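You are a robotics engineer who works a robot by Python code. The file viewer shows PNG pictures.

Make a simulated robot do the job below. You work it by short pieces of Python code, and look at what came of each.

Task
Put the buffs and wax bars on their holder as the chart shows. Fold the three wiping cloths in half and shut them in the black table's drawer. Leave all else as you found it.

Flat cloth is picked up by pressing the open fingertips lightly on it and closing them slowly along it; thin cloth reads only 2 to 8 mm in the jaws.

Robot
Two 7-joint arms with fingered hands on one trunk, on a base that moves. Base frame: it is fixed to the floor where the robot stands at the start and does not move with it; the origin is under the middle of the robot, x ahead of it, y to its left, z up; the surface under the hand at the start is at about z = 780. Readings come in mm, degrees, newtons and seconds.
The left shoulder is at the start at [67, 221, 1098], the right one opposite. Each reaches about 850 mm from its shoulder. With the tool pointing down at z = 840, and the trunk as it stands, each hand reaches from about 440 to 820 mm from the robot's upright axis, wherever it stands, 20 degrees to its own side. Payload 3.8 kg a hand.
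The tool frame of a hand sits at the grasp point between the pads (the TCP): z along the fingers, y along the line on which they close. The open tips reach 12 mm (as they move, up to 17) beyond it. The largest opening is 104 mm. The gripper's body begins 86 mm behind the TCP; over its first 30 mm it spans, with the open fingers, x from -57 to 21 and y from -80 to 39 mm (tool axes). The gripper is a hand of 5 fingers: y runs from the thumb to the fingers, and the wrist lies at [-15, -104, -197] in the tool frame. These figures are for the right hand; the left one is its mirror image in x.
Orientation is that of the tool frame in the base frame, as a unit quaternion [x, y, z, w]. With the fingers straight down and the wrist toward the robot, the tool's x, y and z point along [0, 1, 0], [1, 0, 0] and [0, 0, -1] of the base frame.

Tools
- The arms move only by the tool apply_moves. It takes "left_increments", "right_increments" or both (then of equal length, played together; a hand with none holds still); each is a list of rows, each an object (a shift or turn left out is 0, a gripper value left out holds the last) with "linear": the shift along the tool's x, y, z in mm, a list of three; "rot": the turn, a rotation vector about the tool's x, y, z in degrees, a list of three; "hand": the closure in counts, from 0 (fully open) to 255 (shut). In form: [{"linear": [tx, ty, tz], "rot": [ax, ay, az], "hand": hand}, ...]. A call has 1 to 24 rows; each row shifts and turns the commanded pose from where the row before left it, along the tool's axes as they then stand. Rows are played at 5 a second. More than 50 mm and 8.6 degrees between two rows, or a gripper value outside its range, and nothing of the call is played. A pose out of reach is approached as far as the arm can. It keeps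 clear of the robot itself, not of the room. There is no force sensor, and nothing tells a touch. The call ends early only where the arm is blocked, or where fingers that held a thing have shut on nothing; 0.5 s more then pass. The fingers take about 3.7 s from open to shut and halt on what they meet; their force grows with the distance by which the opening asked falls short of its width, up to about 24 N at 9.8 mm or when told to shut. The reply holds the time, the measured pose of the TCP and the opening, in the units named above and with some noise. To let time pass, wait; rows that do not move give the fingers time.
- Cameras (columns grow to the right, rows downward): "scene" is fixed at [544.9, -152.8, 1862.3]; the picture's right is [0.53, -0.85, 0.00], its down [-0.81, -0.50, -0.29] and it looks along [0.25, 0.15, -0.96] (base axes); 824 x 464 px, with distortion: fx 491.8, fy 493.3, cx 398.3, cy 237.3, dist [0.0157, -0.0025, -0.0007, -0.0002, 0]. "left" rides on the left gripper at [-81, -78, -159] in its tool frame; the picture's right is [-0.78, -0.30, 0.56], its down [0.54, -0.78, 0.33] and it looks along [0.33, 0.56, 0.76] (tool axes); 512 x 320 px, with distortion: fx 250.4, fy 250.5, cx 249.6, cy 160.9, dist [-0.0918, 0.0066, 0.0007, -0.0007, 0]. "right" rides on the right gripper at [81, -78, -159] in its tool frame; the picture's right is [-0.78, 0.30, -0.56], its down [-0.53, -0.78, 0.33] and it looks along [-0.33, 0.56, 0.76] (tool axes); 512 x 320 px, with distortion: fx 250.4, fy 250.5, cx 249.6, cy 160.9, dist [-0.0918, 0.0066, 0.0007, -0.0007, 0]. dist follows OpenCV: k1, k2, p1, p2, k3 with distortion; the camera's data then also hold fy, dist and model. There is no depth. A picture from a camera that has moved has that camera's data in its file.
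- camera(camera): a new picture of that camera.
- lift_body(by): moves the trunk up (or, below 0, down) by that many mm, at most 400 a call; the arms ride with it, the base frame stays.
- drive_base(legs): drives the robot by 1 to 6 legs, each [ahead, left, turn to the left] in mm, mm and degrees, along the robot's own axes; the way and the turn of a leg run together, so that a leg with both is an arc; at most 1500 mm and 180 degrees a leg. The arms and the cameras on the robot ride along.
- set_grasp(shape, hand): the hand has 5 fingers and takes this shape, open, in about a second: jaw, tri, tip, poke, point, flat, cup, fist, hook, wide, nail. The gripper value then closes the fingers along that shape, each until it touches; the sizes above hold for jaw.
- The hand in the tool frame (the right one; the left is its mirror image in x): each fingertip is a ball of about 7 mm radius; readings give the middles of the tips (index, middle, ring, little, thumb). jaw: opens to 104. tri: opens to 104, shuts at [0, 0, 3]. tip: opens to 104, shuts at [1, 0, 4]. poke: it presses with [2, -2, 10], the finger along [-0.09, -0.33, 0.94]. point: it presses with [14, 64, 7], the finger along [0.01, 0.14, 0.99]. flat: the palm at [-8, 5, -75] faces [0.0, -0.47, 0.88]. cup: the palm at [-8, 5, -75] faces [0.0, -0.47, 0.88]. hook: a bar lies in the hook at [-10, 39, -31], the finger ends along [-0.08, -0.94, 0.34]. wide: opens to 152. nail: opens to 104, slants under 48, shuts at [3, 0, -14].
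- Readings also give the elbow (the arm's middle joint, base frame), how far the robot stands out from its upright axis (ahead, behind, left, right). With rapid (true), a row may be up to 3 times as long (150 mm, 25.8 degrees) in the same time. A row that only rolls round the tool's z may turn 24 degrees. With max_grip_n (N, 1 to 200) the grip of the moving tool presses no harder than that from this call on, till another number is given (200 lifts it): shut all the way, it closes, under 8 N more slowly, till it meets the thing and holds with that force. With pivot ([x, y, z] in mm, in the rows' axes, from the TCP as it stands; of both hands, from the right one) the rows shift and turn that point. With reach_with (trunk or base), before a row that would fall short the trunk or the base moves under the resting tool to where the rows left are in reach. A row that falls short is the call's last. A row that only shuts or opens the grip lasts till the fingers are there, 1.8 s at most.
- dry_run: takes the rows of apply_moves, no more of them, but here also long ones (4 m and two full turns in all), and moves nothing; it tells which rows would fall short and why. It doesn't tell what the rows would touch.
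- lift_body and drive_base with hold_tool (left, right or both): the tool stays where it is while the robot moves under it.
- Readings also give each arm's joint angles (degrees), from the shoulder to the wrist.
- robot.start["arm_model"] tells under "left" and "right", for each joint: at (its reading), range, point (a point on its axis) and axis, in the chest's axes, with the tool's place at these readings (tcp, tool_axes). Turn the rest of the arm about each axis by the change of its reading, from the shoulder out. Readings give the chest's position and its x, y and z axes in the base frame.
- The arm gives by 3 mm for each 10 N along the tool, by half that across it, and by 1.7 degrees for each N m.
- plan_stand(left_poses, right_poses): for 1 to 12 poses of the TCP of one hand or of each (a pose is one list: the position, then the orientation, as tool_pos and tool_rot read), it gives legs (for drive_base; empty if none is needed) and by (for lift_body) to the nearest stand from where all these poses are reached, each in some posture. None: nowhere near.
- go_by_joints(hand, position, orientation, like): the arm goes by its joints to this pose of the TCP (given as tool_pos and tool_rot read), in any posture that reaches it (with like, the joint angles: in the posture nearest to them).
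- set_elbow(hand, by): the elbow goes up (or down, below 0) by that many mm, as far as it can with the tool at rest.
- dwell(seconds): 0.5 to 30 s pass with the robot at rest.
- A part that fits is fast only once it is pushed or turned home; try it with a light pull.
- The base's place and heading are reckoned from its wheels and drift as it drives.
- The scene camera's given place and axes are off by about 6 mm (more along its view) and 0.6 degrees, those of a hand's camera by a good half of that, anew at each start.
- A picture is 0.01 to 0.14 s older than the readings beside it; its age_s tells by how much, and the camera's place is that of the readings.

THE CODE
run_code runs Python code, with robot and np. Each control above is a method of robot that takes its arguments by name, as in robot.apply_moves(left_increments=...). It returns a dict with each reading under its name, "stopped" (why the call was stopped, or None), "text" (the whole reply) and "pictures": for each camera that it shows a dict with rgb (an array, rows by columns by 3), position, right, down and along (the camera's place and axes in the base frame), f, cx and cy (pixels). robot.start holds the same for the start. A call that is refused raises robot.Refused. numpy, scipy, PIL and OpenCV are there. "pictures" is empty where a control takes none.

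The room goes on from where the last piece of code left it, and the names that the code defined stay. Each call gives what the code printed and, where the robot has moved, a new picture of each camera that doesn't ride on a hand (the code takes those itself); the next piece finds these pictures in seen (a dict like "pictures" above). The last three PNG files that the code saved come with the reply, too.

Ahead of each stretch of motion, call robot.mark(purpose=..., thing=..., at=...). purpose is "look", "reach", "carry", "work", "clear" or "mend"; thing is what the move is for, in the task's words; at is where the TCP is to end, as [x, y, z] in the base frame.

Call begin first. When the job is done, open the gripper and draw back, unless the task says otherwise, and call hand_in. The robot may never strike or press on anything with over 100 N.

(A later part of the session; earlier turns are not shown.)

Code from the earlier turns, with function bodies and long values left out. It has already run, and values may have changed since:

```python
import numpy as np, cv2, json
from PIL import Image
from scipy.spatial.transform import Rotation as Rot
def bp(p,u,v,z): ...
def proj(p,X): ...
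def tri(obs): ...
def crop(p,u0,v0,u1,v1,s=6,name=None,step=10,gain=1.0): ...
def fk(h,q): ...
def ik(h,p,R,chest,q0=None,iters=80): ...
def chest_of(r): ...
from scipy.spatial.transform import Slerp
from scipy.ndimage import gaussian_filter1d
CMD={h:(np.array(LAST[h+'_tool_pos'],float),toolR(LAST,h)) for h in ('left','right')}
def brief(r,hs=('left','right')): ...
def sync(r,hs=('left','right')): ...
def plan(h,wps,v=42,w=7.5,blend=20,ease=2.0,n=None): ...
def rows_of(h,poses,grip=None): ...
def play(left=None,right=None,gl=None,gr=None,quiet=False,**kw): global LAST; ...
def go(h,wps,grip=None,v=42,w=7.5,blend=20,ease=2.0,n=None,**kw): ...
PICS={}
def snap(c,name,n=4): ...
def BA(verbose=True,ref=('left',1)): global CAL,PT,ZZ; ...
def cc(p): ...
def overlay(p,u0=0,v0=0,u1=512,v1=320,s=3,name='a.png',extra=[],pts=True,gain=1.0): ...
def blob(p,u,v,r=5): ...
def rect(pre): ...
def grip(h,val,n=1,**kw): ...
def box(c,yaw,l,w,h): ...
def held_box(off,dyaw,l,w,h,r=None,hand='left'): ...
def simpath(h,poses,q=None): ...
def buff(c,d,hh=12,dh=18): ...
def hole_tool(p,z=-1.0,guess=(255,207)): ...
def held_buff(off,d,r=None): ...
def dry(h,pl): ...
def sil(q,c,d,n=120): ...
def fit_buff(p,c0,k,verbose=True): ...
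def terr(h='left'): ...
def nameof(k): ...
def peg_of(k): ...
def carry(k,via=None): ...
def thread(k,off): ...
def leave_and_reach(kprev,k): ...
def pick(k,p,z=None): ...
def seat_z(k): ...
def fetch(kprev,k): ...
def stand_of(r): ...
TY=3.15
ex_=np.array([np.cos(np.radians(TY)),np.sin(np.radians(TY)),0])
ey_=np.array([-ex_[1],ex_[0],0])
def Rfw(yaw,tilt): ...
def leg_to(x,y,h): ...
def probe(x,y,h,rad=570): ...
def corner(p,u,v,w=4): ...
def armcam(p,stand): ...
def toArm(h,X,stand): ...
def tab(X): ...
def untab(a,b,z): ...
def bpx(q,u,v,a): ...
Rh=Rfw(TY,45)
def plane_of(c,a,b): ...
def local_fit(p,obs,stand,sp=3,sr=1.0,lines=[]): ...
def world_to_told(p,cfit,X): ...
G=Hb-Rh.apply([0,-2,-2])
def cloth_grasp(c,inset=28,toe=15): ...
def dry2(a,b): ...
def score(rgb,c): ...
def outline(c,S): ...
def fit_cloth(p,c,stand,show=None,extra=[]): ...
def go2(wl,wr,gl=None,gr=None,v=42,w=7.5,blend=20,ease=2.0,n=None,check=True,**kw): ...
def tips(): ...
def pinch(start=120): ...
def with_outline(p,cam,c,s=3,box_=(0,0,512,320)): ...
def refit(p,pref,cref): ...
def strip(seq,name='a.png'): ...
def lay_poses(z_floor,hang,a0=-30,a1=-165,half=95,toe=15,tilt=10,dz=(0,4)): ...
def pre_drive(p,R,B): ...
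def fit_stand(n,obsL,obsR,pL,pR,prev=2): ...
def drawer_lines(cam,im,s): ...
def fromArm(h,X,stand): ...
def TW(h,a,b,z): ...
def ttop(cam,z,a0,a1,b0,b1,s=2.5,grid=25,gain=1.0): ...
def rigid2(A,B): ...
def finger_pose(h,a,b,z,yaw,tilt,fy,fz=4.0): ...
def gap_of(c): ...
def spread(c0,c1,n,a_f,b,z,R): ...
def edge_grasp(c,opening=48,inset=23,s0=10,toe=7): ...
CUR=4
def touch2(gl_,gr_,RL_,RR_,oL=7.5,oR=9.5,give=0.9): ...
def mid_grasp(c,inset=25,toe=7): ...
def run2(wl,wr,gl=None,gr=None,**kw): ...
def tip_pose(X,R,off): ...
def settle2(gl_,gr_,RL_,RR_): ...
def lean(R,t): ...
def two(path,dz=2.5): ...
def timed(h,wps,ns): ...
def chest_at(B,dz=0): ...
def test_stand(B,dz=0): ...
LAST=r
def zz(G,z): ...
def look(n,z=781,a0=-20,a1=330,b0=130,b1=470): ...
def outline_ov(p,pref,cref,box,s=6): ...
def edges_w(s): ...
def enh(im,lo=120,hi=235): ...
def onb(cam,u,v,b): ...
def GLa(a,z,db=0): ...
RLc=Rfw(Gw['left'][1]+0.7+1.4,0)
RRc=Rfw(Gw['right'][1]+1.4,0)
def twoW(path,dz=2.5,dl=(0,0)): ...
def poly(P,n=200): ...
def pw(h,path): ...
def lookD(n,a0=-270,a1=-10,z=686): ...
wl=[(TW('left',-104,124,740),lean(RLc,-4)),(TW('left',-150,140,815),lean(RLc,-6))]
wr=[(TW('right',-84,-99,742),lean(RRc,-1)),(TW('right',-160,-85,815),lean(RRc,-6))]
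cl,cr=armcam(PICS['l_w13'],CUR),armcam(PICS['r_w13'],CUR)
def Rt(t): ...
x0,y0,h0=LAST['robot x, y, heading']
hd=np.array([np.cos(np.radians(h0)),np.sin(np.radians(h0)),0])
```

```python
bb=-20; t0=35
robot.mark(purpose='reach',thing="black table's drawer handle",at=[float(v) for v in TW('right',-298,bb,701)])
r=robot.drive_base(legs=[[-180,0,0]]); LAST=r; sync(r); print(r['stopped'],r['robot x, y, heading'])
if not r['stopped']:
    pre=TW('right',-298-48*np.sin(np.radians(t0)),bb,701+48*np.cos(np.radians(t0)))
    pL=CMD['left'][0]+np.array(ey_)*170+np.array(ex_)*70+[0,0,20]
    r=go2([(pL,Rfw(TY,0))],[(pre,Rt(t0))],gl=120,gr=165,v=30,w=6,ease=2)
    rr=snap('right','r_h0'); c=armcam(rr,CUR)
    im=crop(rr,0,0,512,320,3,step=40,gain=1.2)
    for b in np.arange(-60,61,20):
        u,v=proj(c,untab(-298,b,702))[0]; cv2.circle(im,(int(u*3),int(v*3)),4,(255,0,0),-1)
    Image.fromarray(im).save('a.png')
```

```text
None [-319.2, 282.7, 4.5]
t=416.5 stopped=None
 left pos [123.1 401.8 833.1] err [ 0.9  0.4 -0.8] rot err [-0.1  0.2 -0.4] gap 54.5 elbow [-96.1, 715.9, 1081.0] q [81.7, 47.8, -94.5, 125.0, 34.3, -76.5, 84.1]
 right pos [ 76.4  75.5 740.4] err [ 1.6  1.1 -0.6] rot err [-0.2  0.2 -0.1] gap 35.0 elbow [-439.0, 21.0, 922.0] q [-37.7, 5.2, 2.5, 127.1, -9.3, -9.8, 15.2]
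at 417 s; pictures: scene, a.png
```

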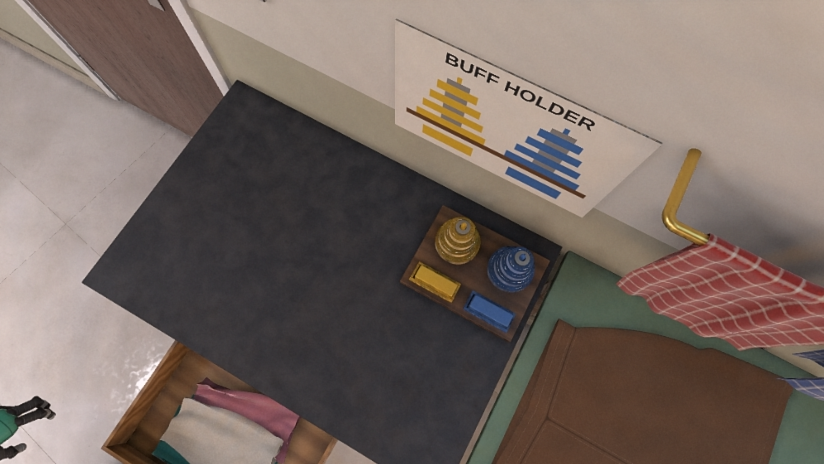

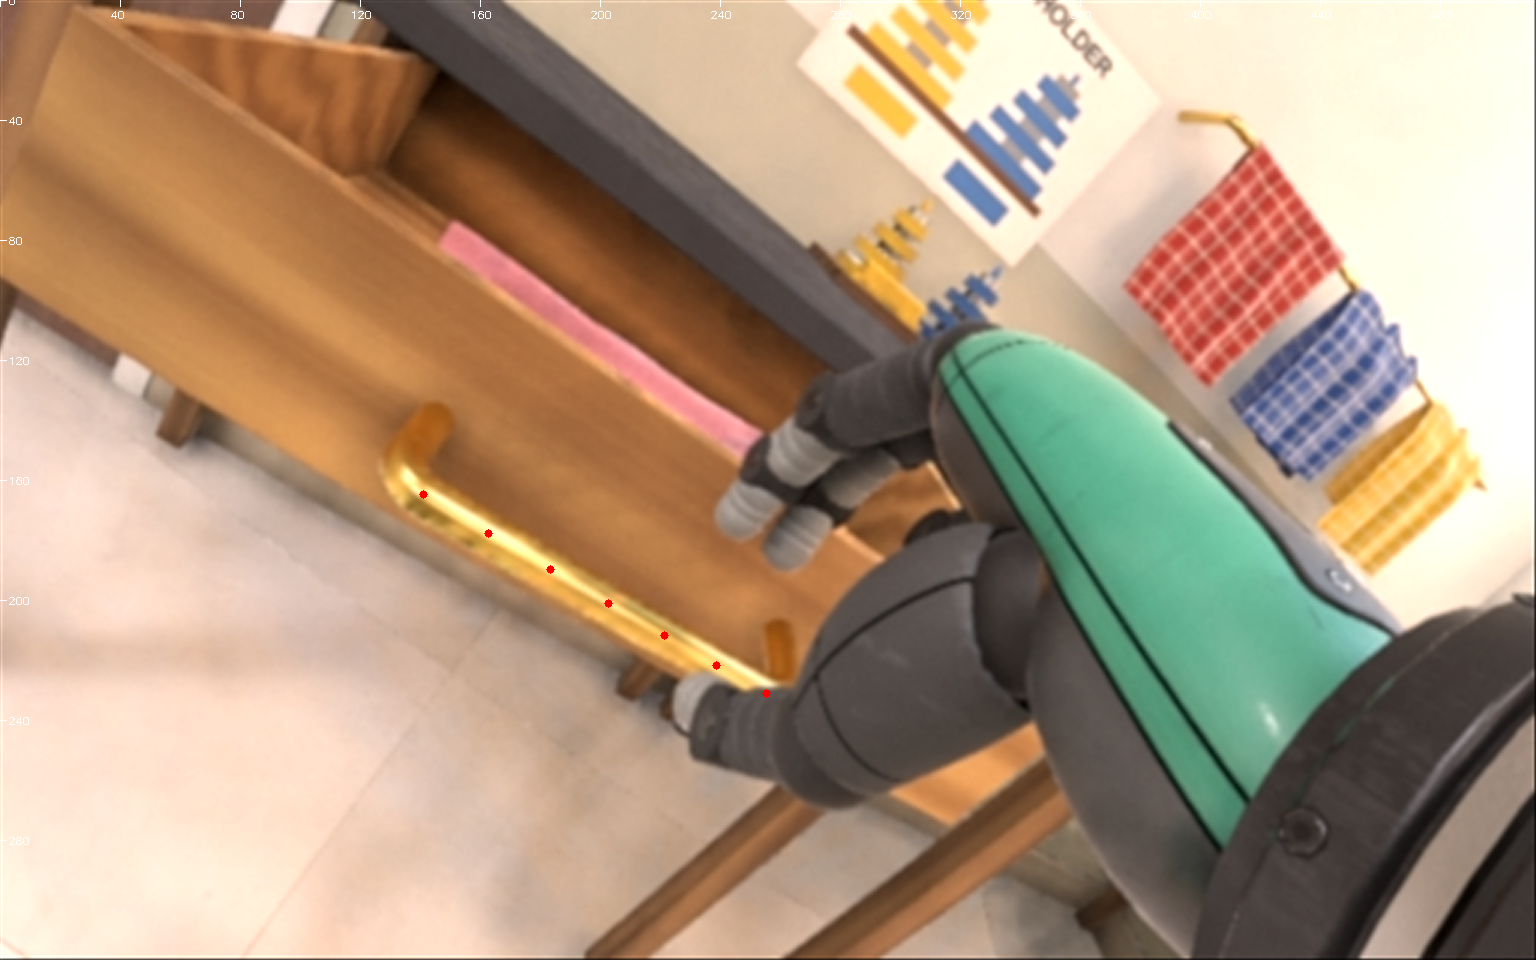

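```python
print('standoff roots',np.round(tab(bp(c,143,138,702)),1),np.round(tab(bp(c,259,210,702)),1))
r=go('right',[(TW('right',-297,bb,701),Rt(t0))],grip=165,v=18,ease=2,quiet=True)
r=grip('right',255,max_grip_n=20,quiet=True); print('gap',LAST['right_finger_gap'],terr('right').round(1)); tips()
if 8<LAST['right_finger_gap']<17:
    robot.mark(purpose='work',thing="black table's drawer",at=[float(v) for v in TW('right',-28,bb,701)])
    P=plan('right',[(TW('right',-36,bb,701),Rt(45))],24,7.5,0,4)
    t_=robot.dry_run(right_increments=rows_of('right',P))['text']; print(t_[:200])
    if t_.startswith('every row'):
        r=play(right=P,gr=255); print('err a',terr('right')@np.array(ex_))
        crop(snap('right','r_h1'),0,0,512,320,3,'a.png',step=40,gain=1.3)
```

```text
standoff roots [-257.8   72.2  702. ] [-257.8  -69.8  702. ]
gap 2.1 [ 3.2 -0.5 -4.5]
 L [[-7.7, 34.5, 4.2], [8.9, 34.6, 3.4]] [0.3, -34.9, 2.9]  R [[9.9, 7.6, 4.1], [-10.9, 5.8, 3.7]] [1.3, -6.6, 2.7]
at 420 s; pictures: scene
```

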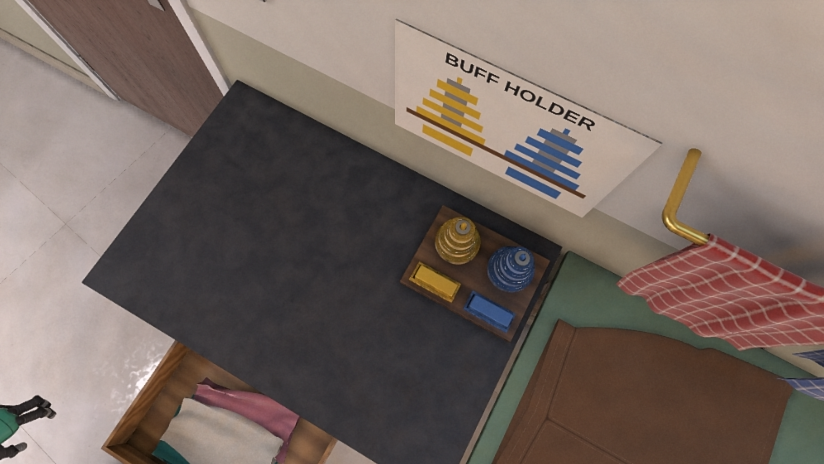

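```python
rr=snap('right','r_h1'); crop(rr,120,100,360,320,5,'a.png',step=20,gain=1.3); print(np.round(tab(fromArm('right',LAST['right_tool_pos'],CUR)),1)); brief(LAST,['right'])
```

```text
[-293.9  -20.7  696.4]
t=419.9 stopped=None
 right pos [106.6  75.5 697.2] err [ 3.2 -0.5 -4.5] rot err [-0.1  0.6 -0.1] gap 2.1 elbow [-405.1, 26.0, 897.0] q [-29.4, 4.8, 1.9, 115.9, -9.4, -7.1, 14.8]
at 420 s; pictures: a.png
```

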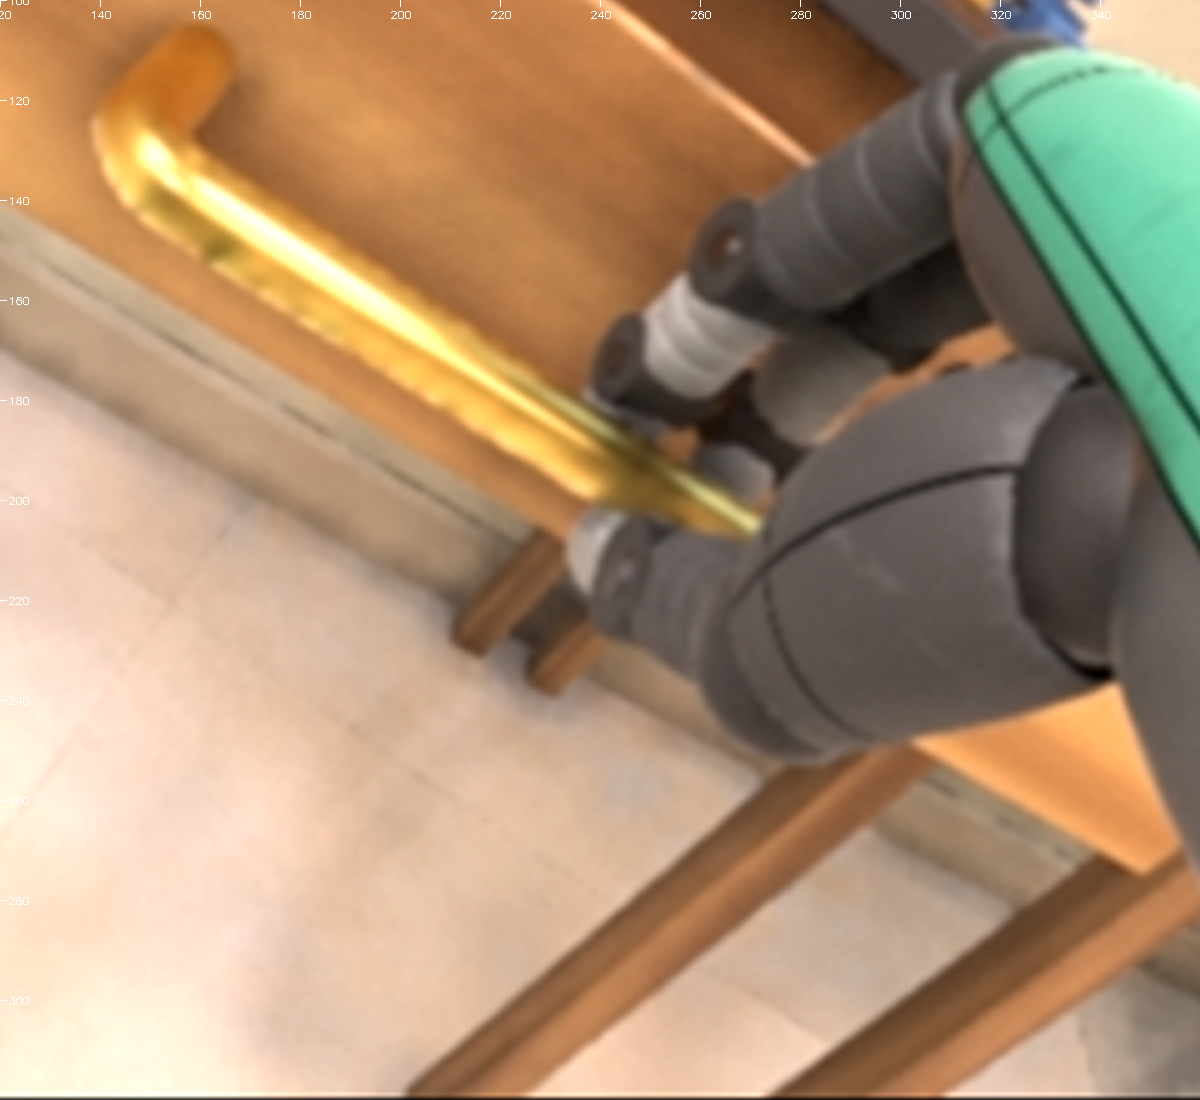

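```python
robot.mark(purpose='work',thing="black table's drawer",at=[float(v) for v in TW('right',-23,bb,697)])
P=plan('right',[(TW('right',-270,bb,697),Rt(36)),(TW('right',-36,bb,697),Rt(48))],23,7.5,8,4)
t_=robot.dry_run(right_increments=rows_of('right',P))['text']; print(t_[:200])
if t_.startswith('every row'):
    r=play(right=P,gr=255); print('err a',terr('right')@np.array(ex_)); tips()
    rr=snap('right','r_h2'); crop(rr,0,0,512,320,3,'a.png',step=40,gain=1.3)
```

```text
every row is in reach
right fingertips at the last pose, as now bent (base frame): [[372.0, 101.0, 700.0], [372.0, 81.0, 699.0], [317.0, 63.0, 732.0], [313.0, 52.0, 736.0], [362.0, 92.0, 691.0]]
t=423.4 stopped=None
 right pos [365.9  90.1 695.4] err [ 1.8  0.1 -2.9] rot err [0.  0.  0.2] gap 0.0 elbow [-157.0, 58.0, 868.0] q [21.5, 2.3, 2.5, 60.9, -10.3, 11.1, 11.6]
err a 1.8533511831789078
 L [[-7.7, 34.5, 4.2], [8.9, 34.6, 3.4]] [0.3, -34.9, 2.9]  R [[9.3, 2.0, 2.5], [-7.0, -0.6, 0.4]] [0.4, -6.8, 2.7]
at 423 s; pictures: scene, a.png
```

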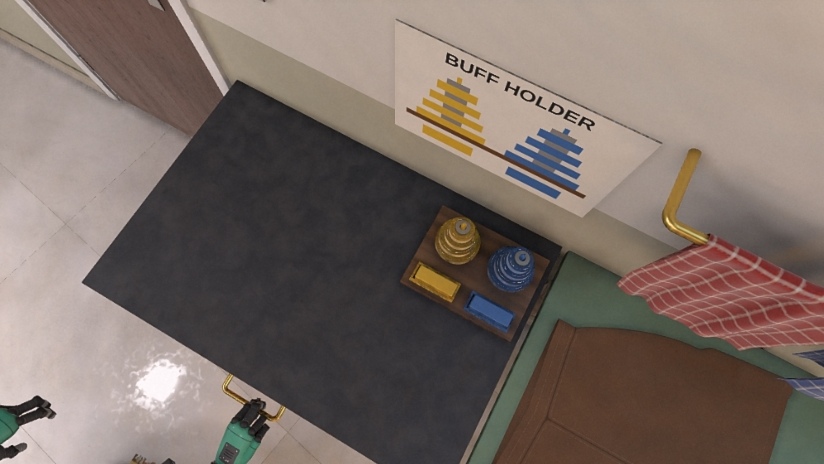

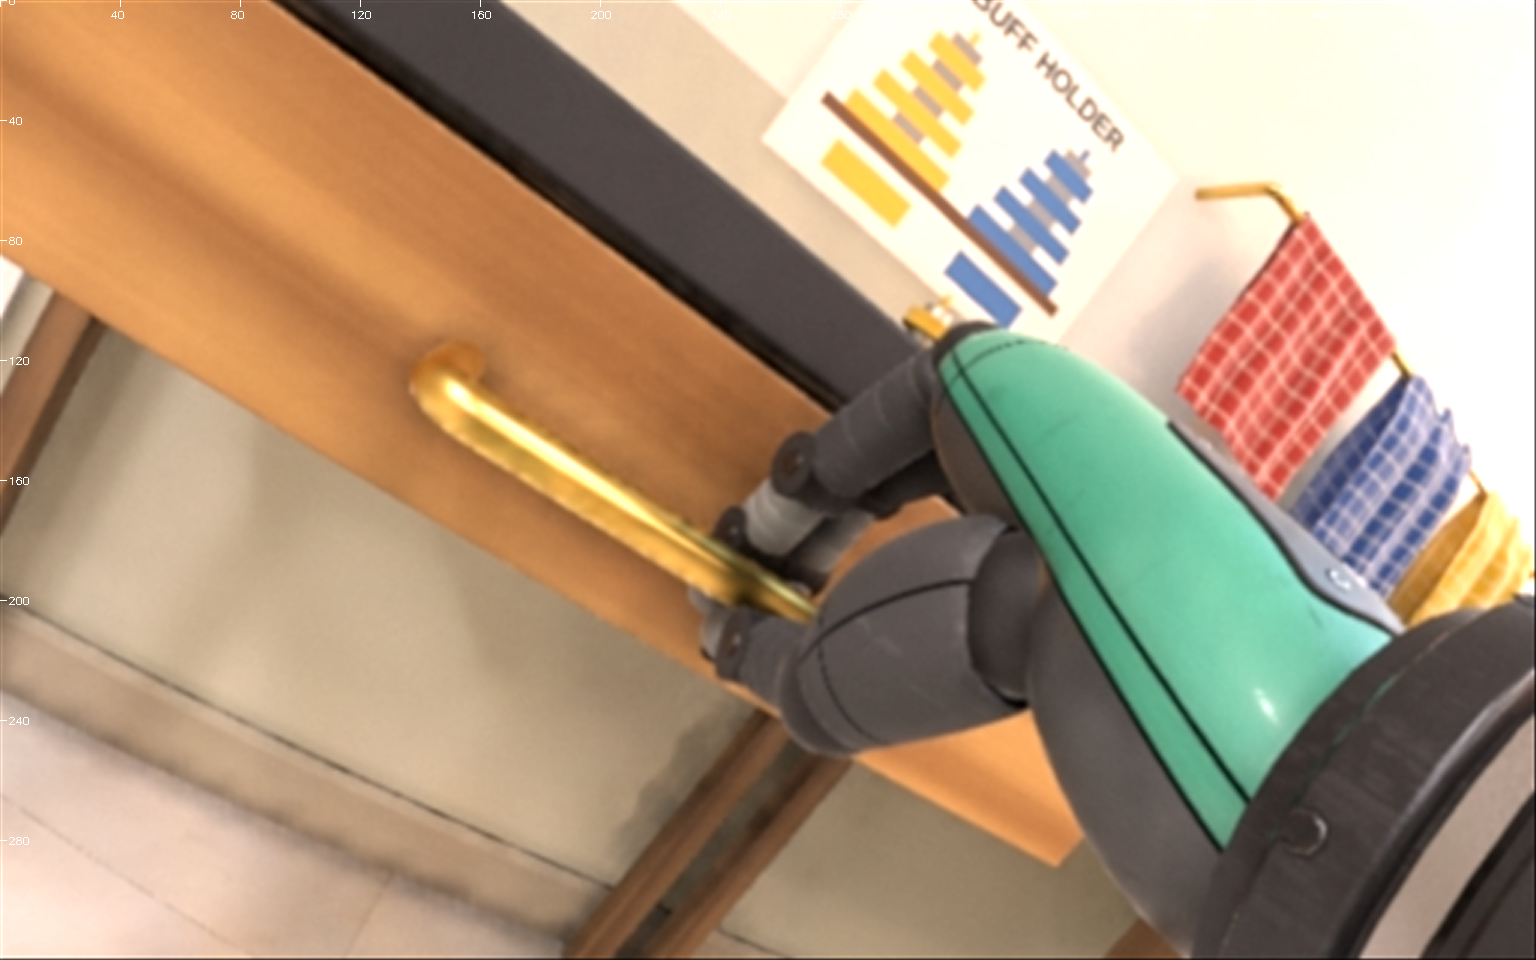

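```python
S0=dict(robot.start['pictures']['scene']); S0['cam']='scene'
def barpos(p):
    im=ttop(cc(p),702,-80,0,-110,110,s=6,grid=1000); 
    f=im.astype(float); gold=(f[...,0]-f[...,2]); A=0-np.arange(im.shape[0])/6; out=[]
    for b in (50,42,34,26):
        c=int((110-b)*6); col=gaussian_filter1d(gold[:,c-10:c+10].mean(1),2); col=np.clip(col-0.6*col.max(),0,None); out.append(round(float((A*col).sum()/col.sum()),1))
    return im,out
s=snap('scene','s_h2'); i0,o0=barpos(S0); i1,o1=barpos(s); print(o0,o1)
Image.fromarray(np.vstack([i0,i1])).save('a.png')
```

```text
[-29.6, -29.8, -29.6, -29.6] [-46.8, -46.7, -47.2, -47.5]
at 423 s; pictures: a.png
```

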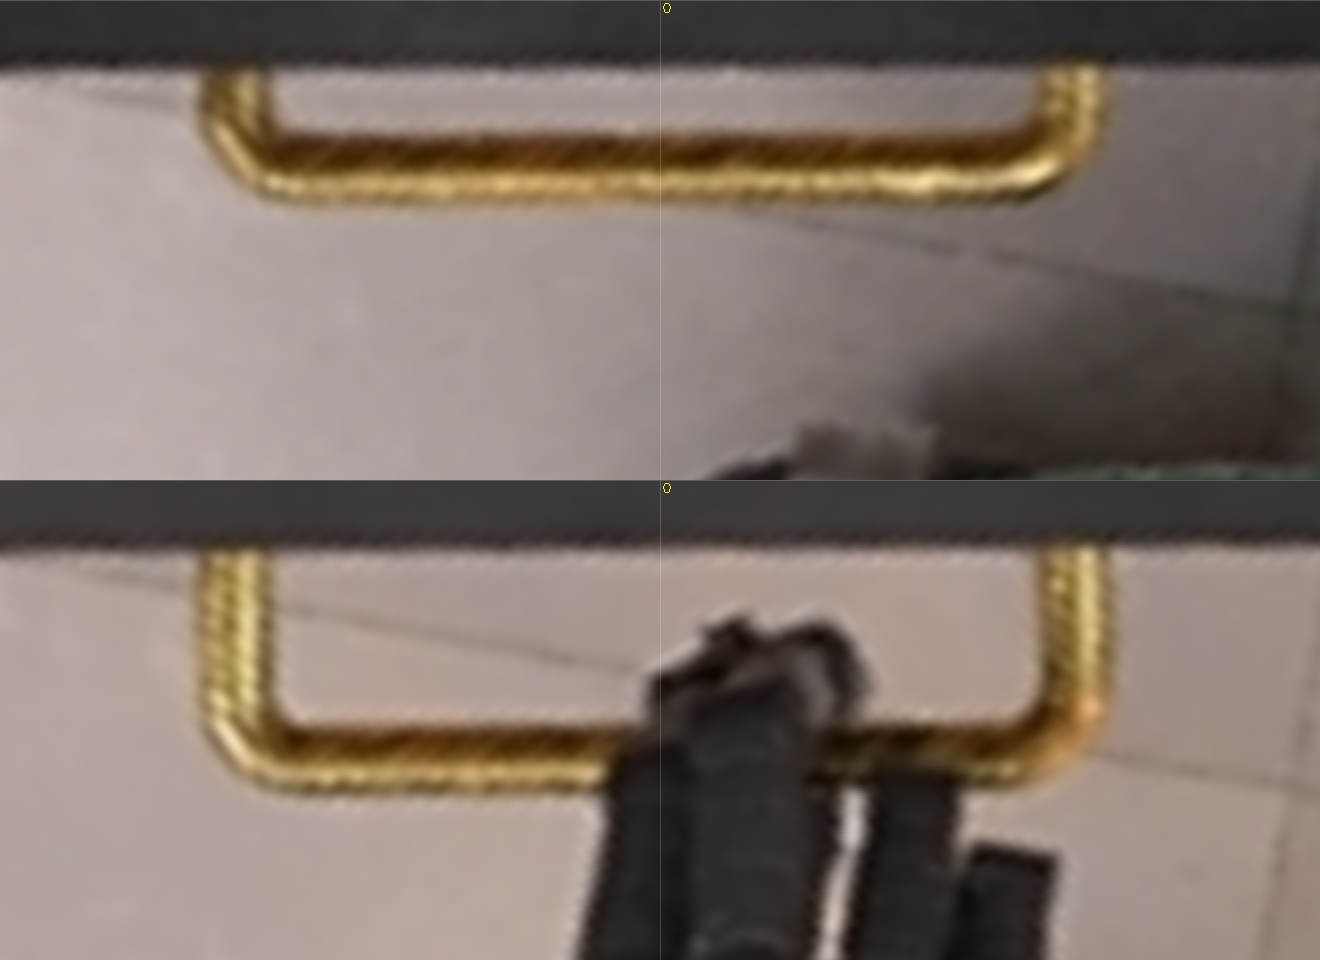

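```python
r=go('right',[(TW('right',-17,bb,696),Rt(49))],grip=255,v=6,ease=2); print('err a',terr('right')@np.array(ex_))
s=snap('scene','s_h3'); i1,o1=barpos(s); print(o0,o1); Image.fromarray(np.vstack([i0,i1])).save('a.png')
```

```text
t=424.8 stopped=None
 right pos [384.4  91.4 695.3] err [ 1.4  0.4 -2.1] rot err [ 0.  -0.   0.1] gap 0.0 elbow [-133.9, 61.9, 877.1] q [26.4, 1.8, 3.3, 53.5, -10.4, 14.5, 10.6]
err a 1.3946083687498878
[-29.6, -29.8, -29.6, -29.6] [-29.2, -29.5, -29.2, -29.1]
at 425 s; pictures: scene, a.png
```

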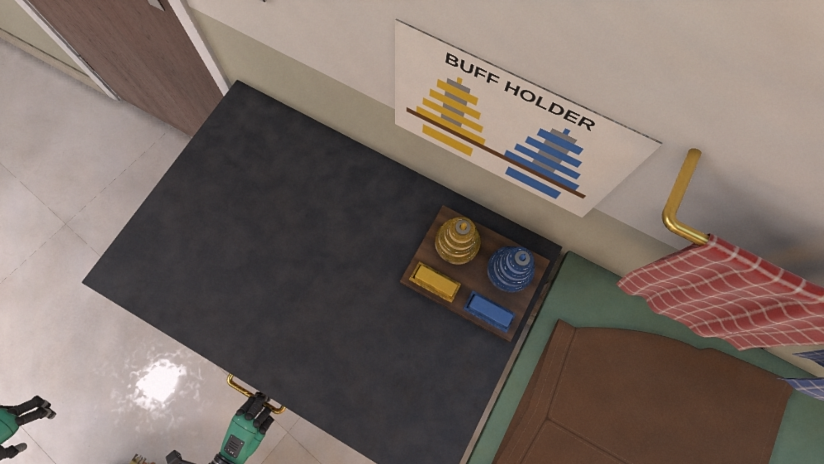

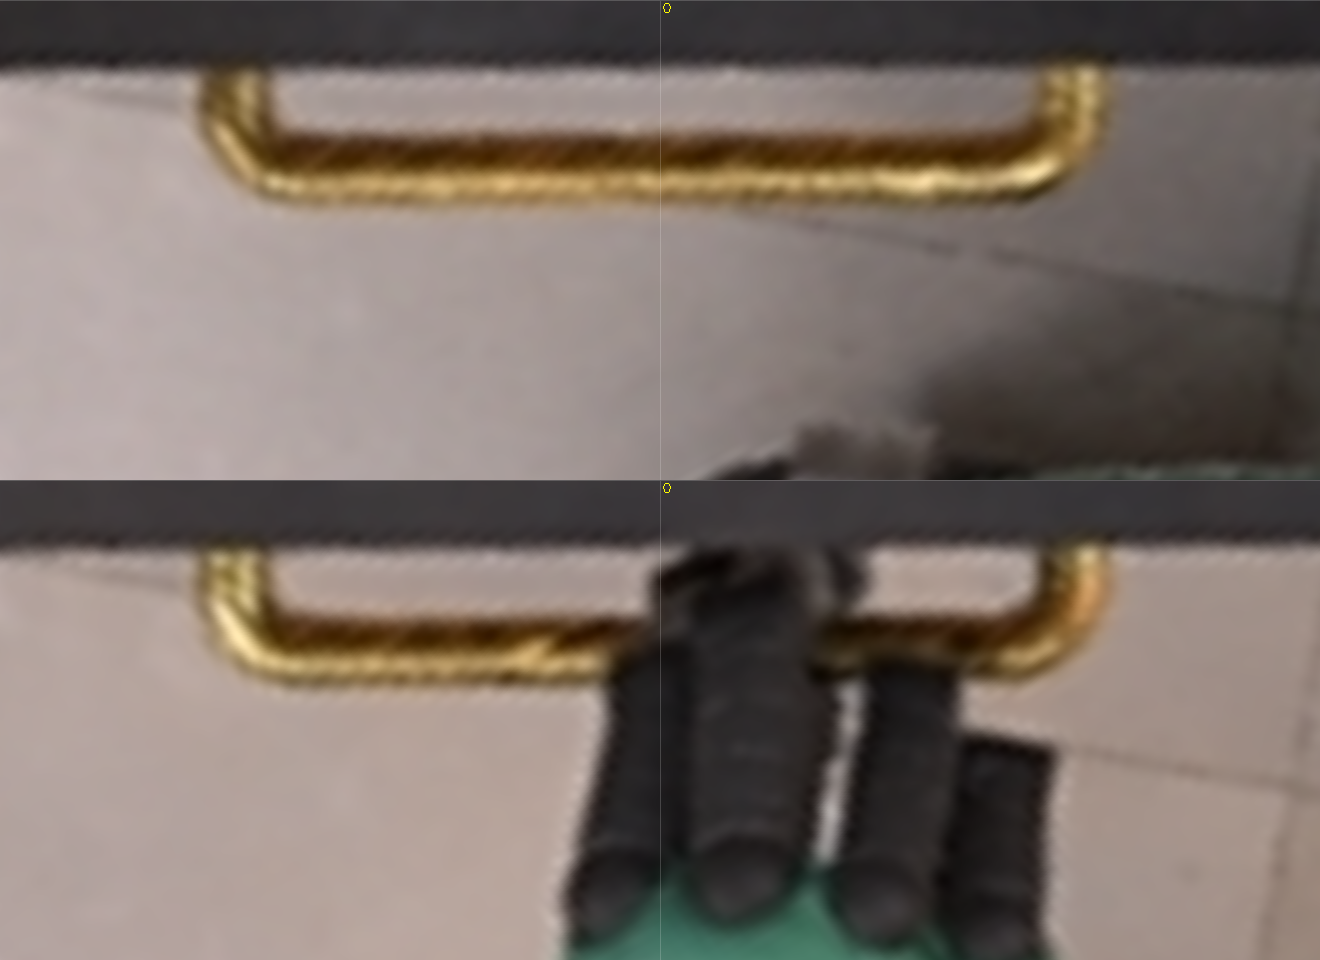

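```python
robot.mark(purpose='clear',thing="black table's drawer",at=[float(v) for v in TW('right',-150,-50,800)])
p,R=CMD['right']; zt=R.apply([0,0,1])
r=play(right=[(p,R),(p,R),(p-zt*2,R),(p-zt*4,R),(p-zt*6,R)],gr=[225,205,192,182,178],quiet=True); print(LAST['right_finger_gap'])
if LAST['right_finger_gap']>24:
    P=plan('right',[(p-zt*55,R),(TW('right',-150,-50,800),Rt(25))],26,7.5,10,2)
    g=[178]*2+list(np.linspace(165,0,len(P)-2))
    A=[CMD['left']]*len(P)
    r=play(left=A,right=P,gl=list(np.linspace(110,0,len(P))),gr=g,max_grip_n=200)
robot.dwell(seconds=1.0)
s=snap('scene','s_end'); i1,o1=barpos(s); print(o0,o1)
Image.fromarray(np.vstack([S0['rgb'],s['rgb']])).resize((1236,1392),Image.BICUBIC).save('a.png')
crop(snap('right','r_end'),0,0,512,320,3,'b.png',step=40,gain=1.1); crop(s,380,10,680,350,4,'c.png',step=20,gain=1.2);
```

```text
31.8
t=429.5 stopped=None
 left pos [123.6 401.4 833. ] err [ 1.4  0.  -0.9] rot err [-0.   0.2 -0.2] gap 100.5 elbow [-94.7, 716.1, 1080.8] q [81.7, 47.7, -94.6, 124.9, 34.2, -76.6, 84.1]
 right pos [253.2  55.3 800.5] err [ 1.6  1.5 -0.6] rot err [-0.1  0.1 -0.2] gap 96.7 elbow [-237.0, -48.2, 875.1] q [3.6, 23.0, -3.0, 113.0, 6.9, -45.5, 18.1]
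[-29.6, -29.8, -29.6, -29.6] [-29.0, -29.4, -29.2, -29.1]
at 432 s; pictures: scene, a.png, b.png, c.png
```

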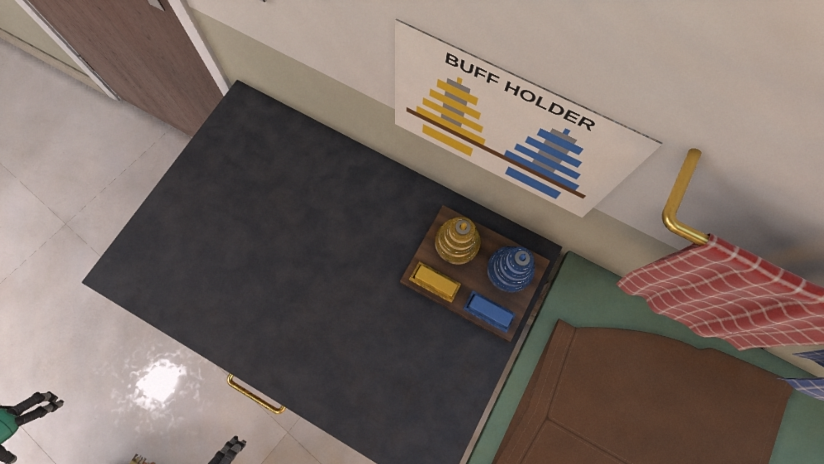

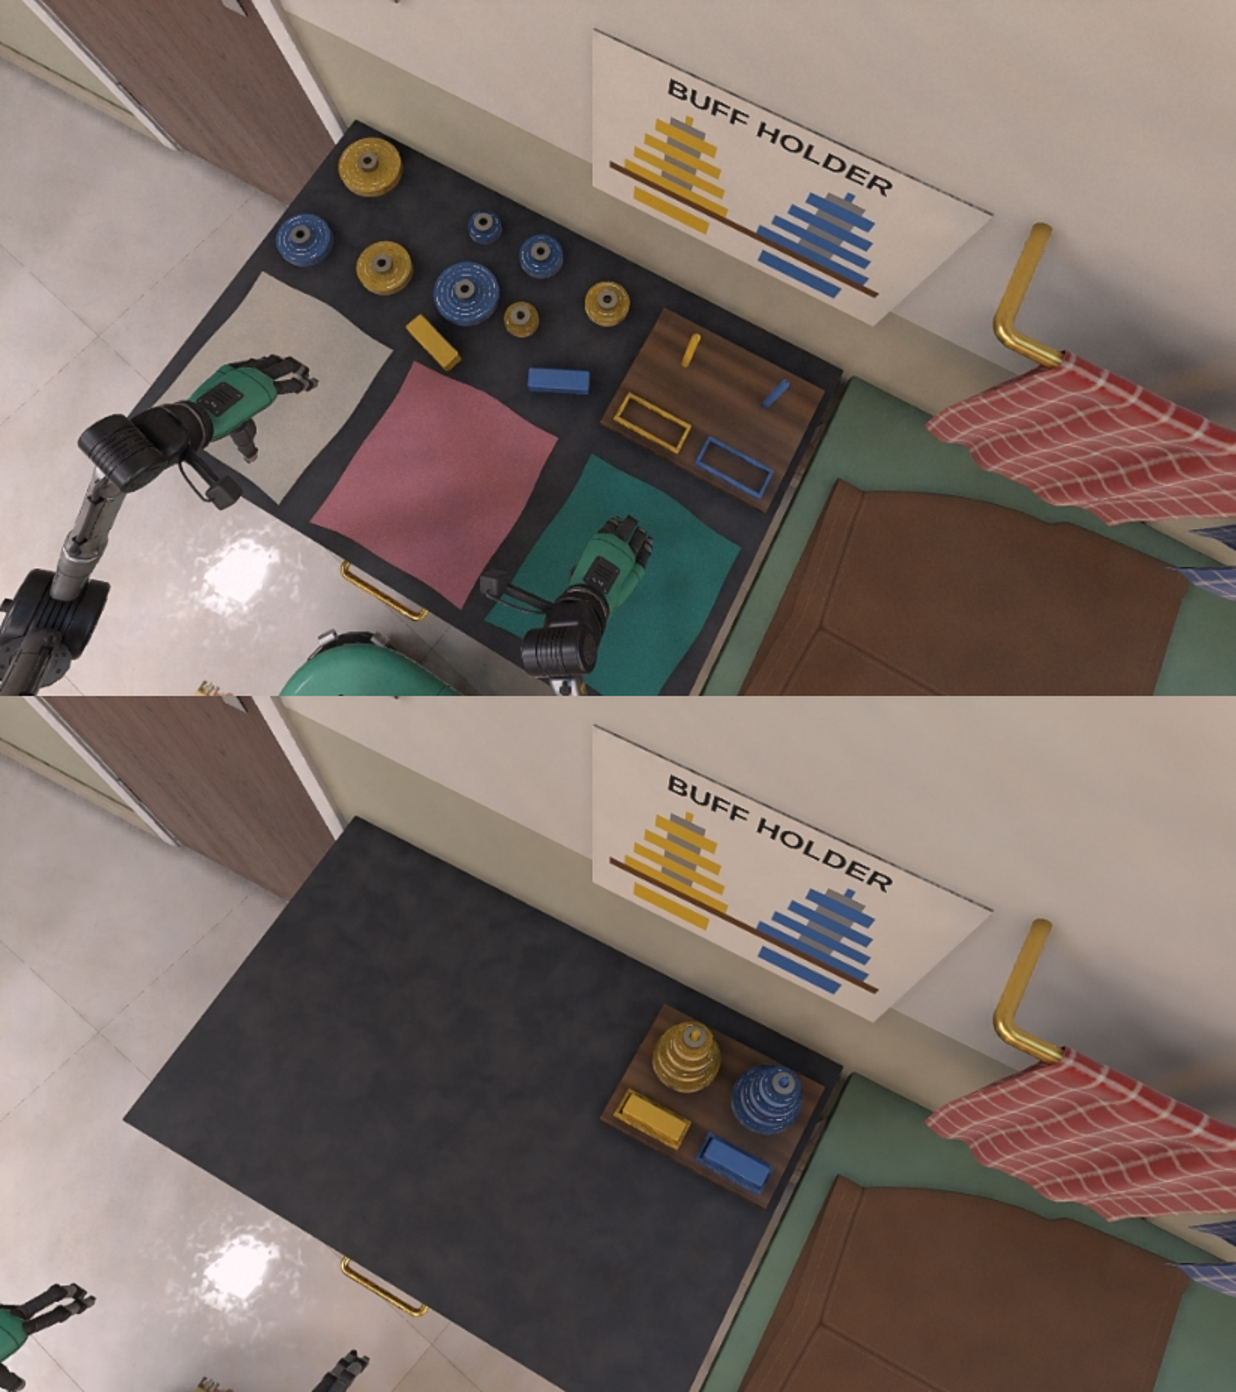

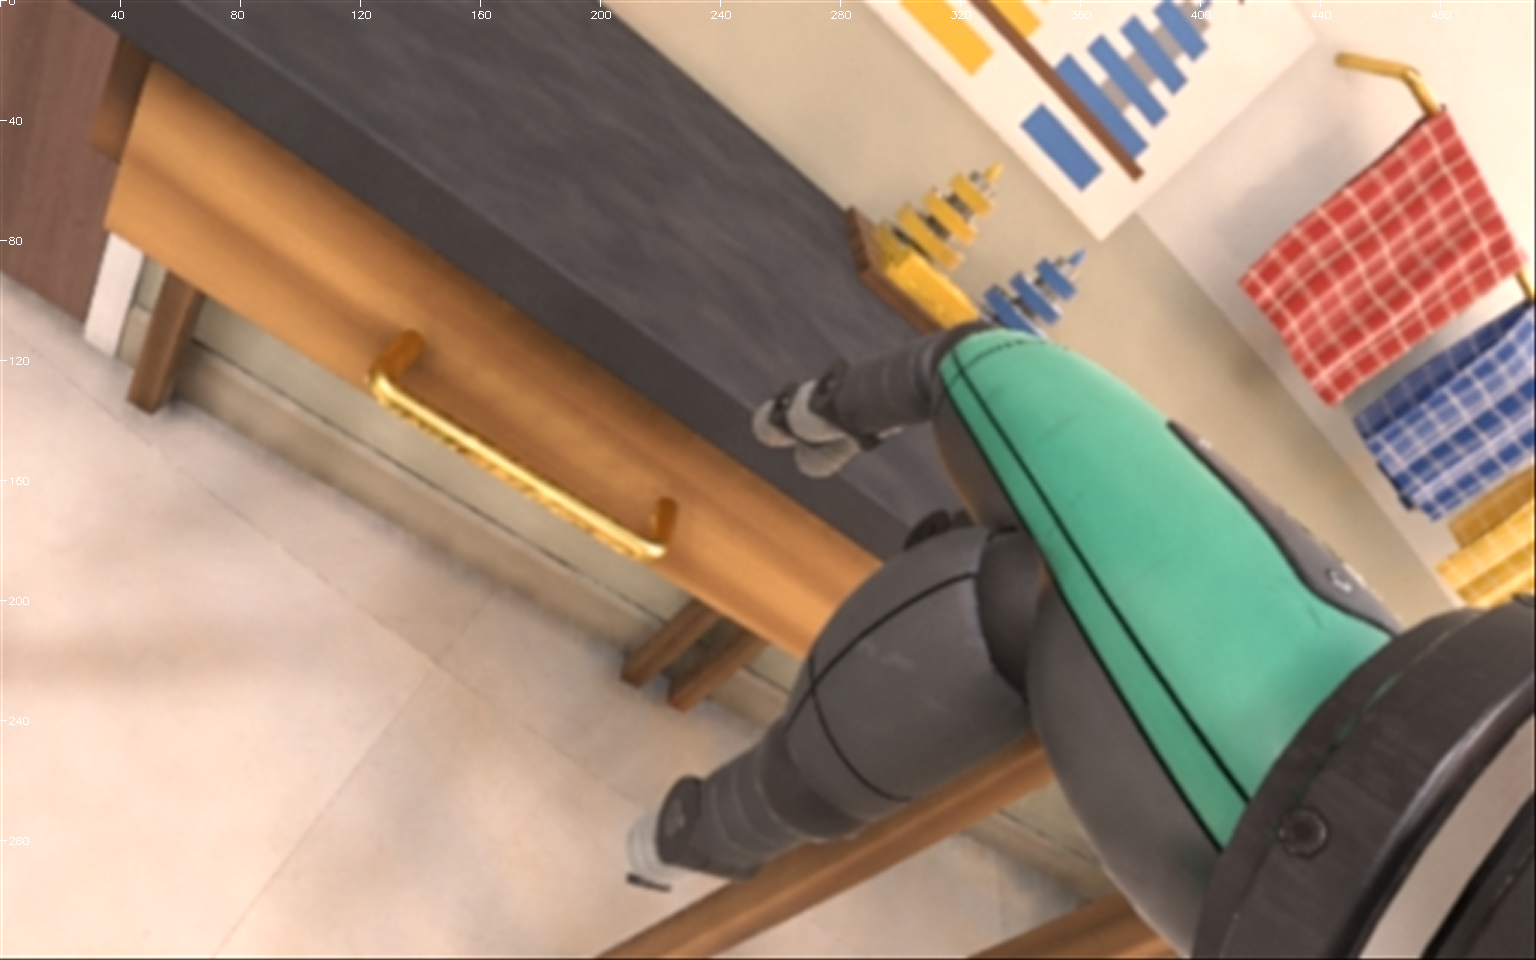

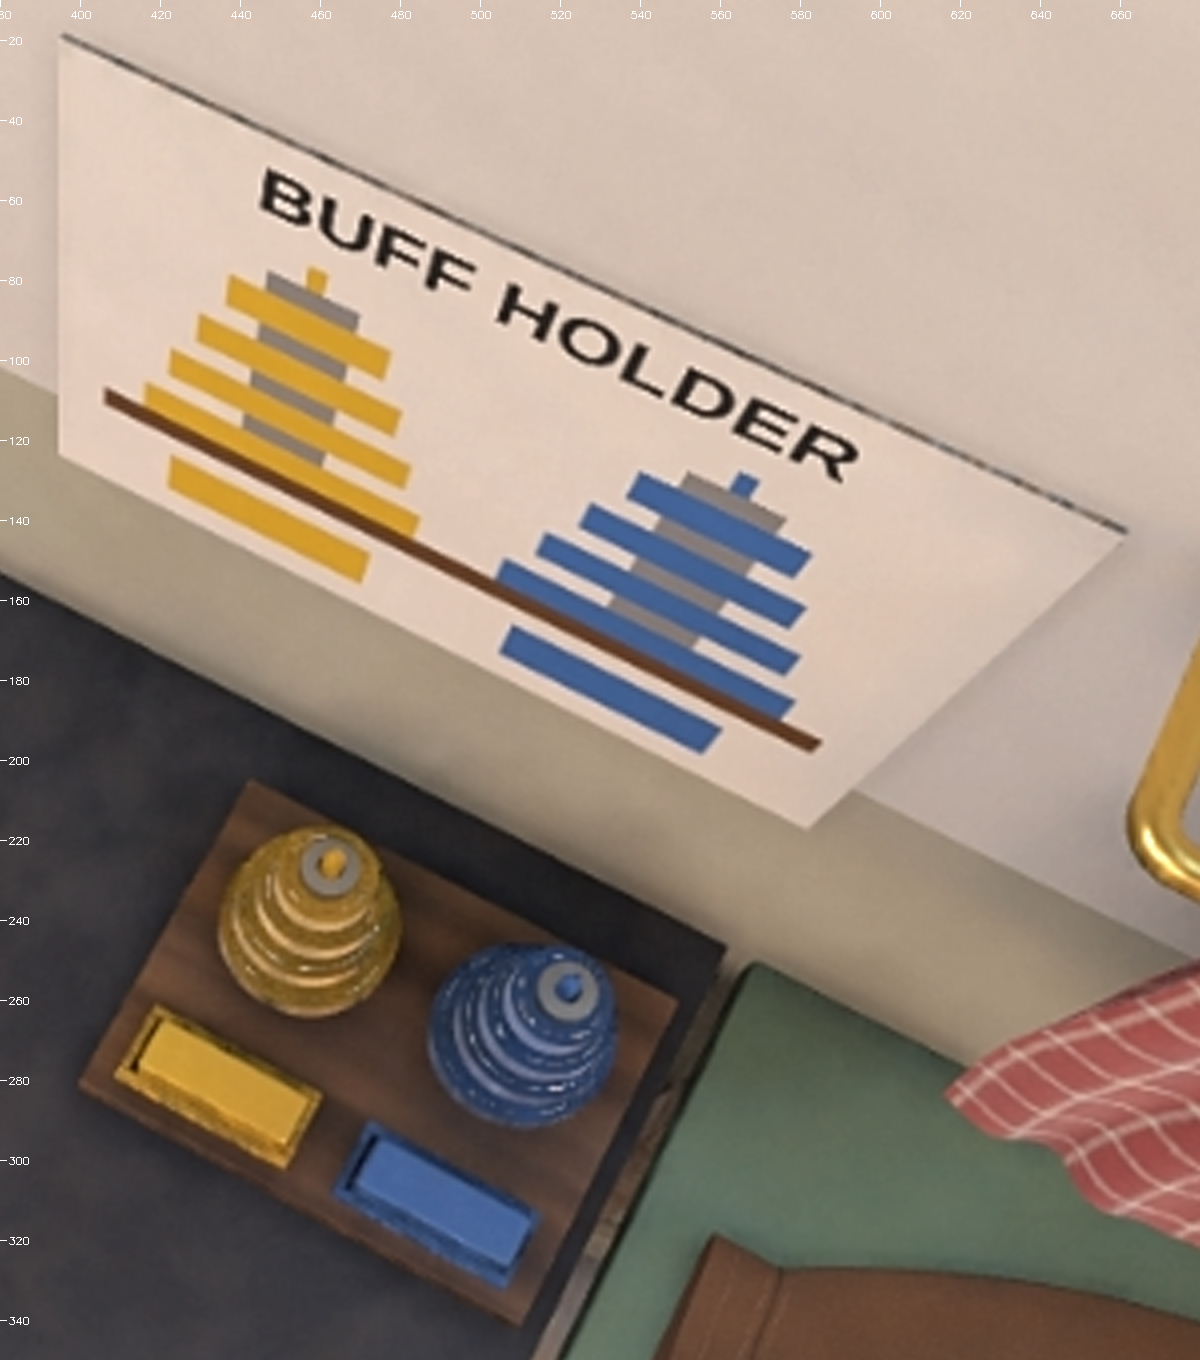

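Request:
hand_in()

```text
Handed in.
```

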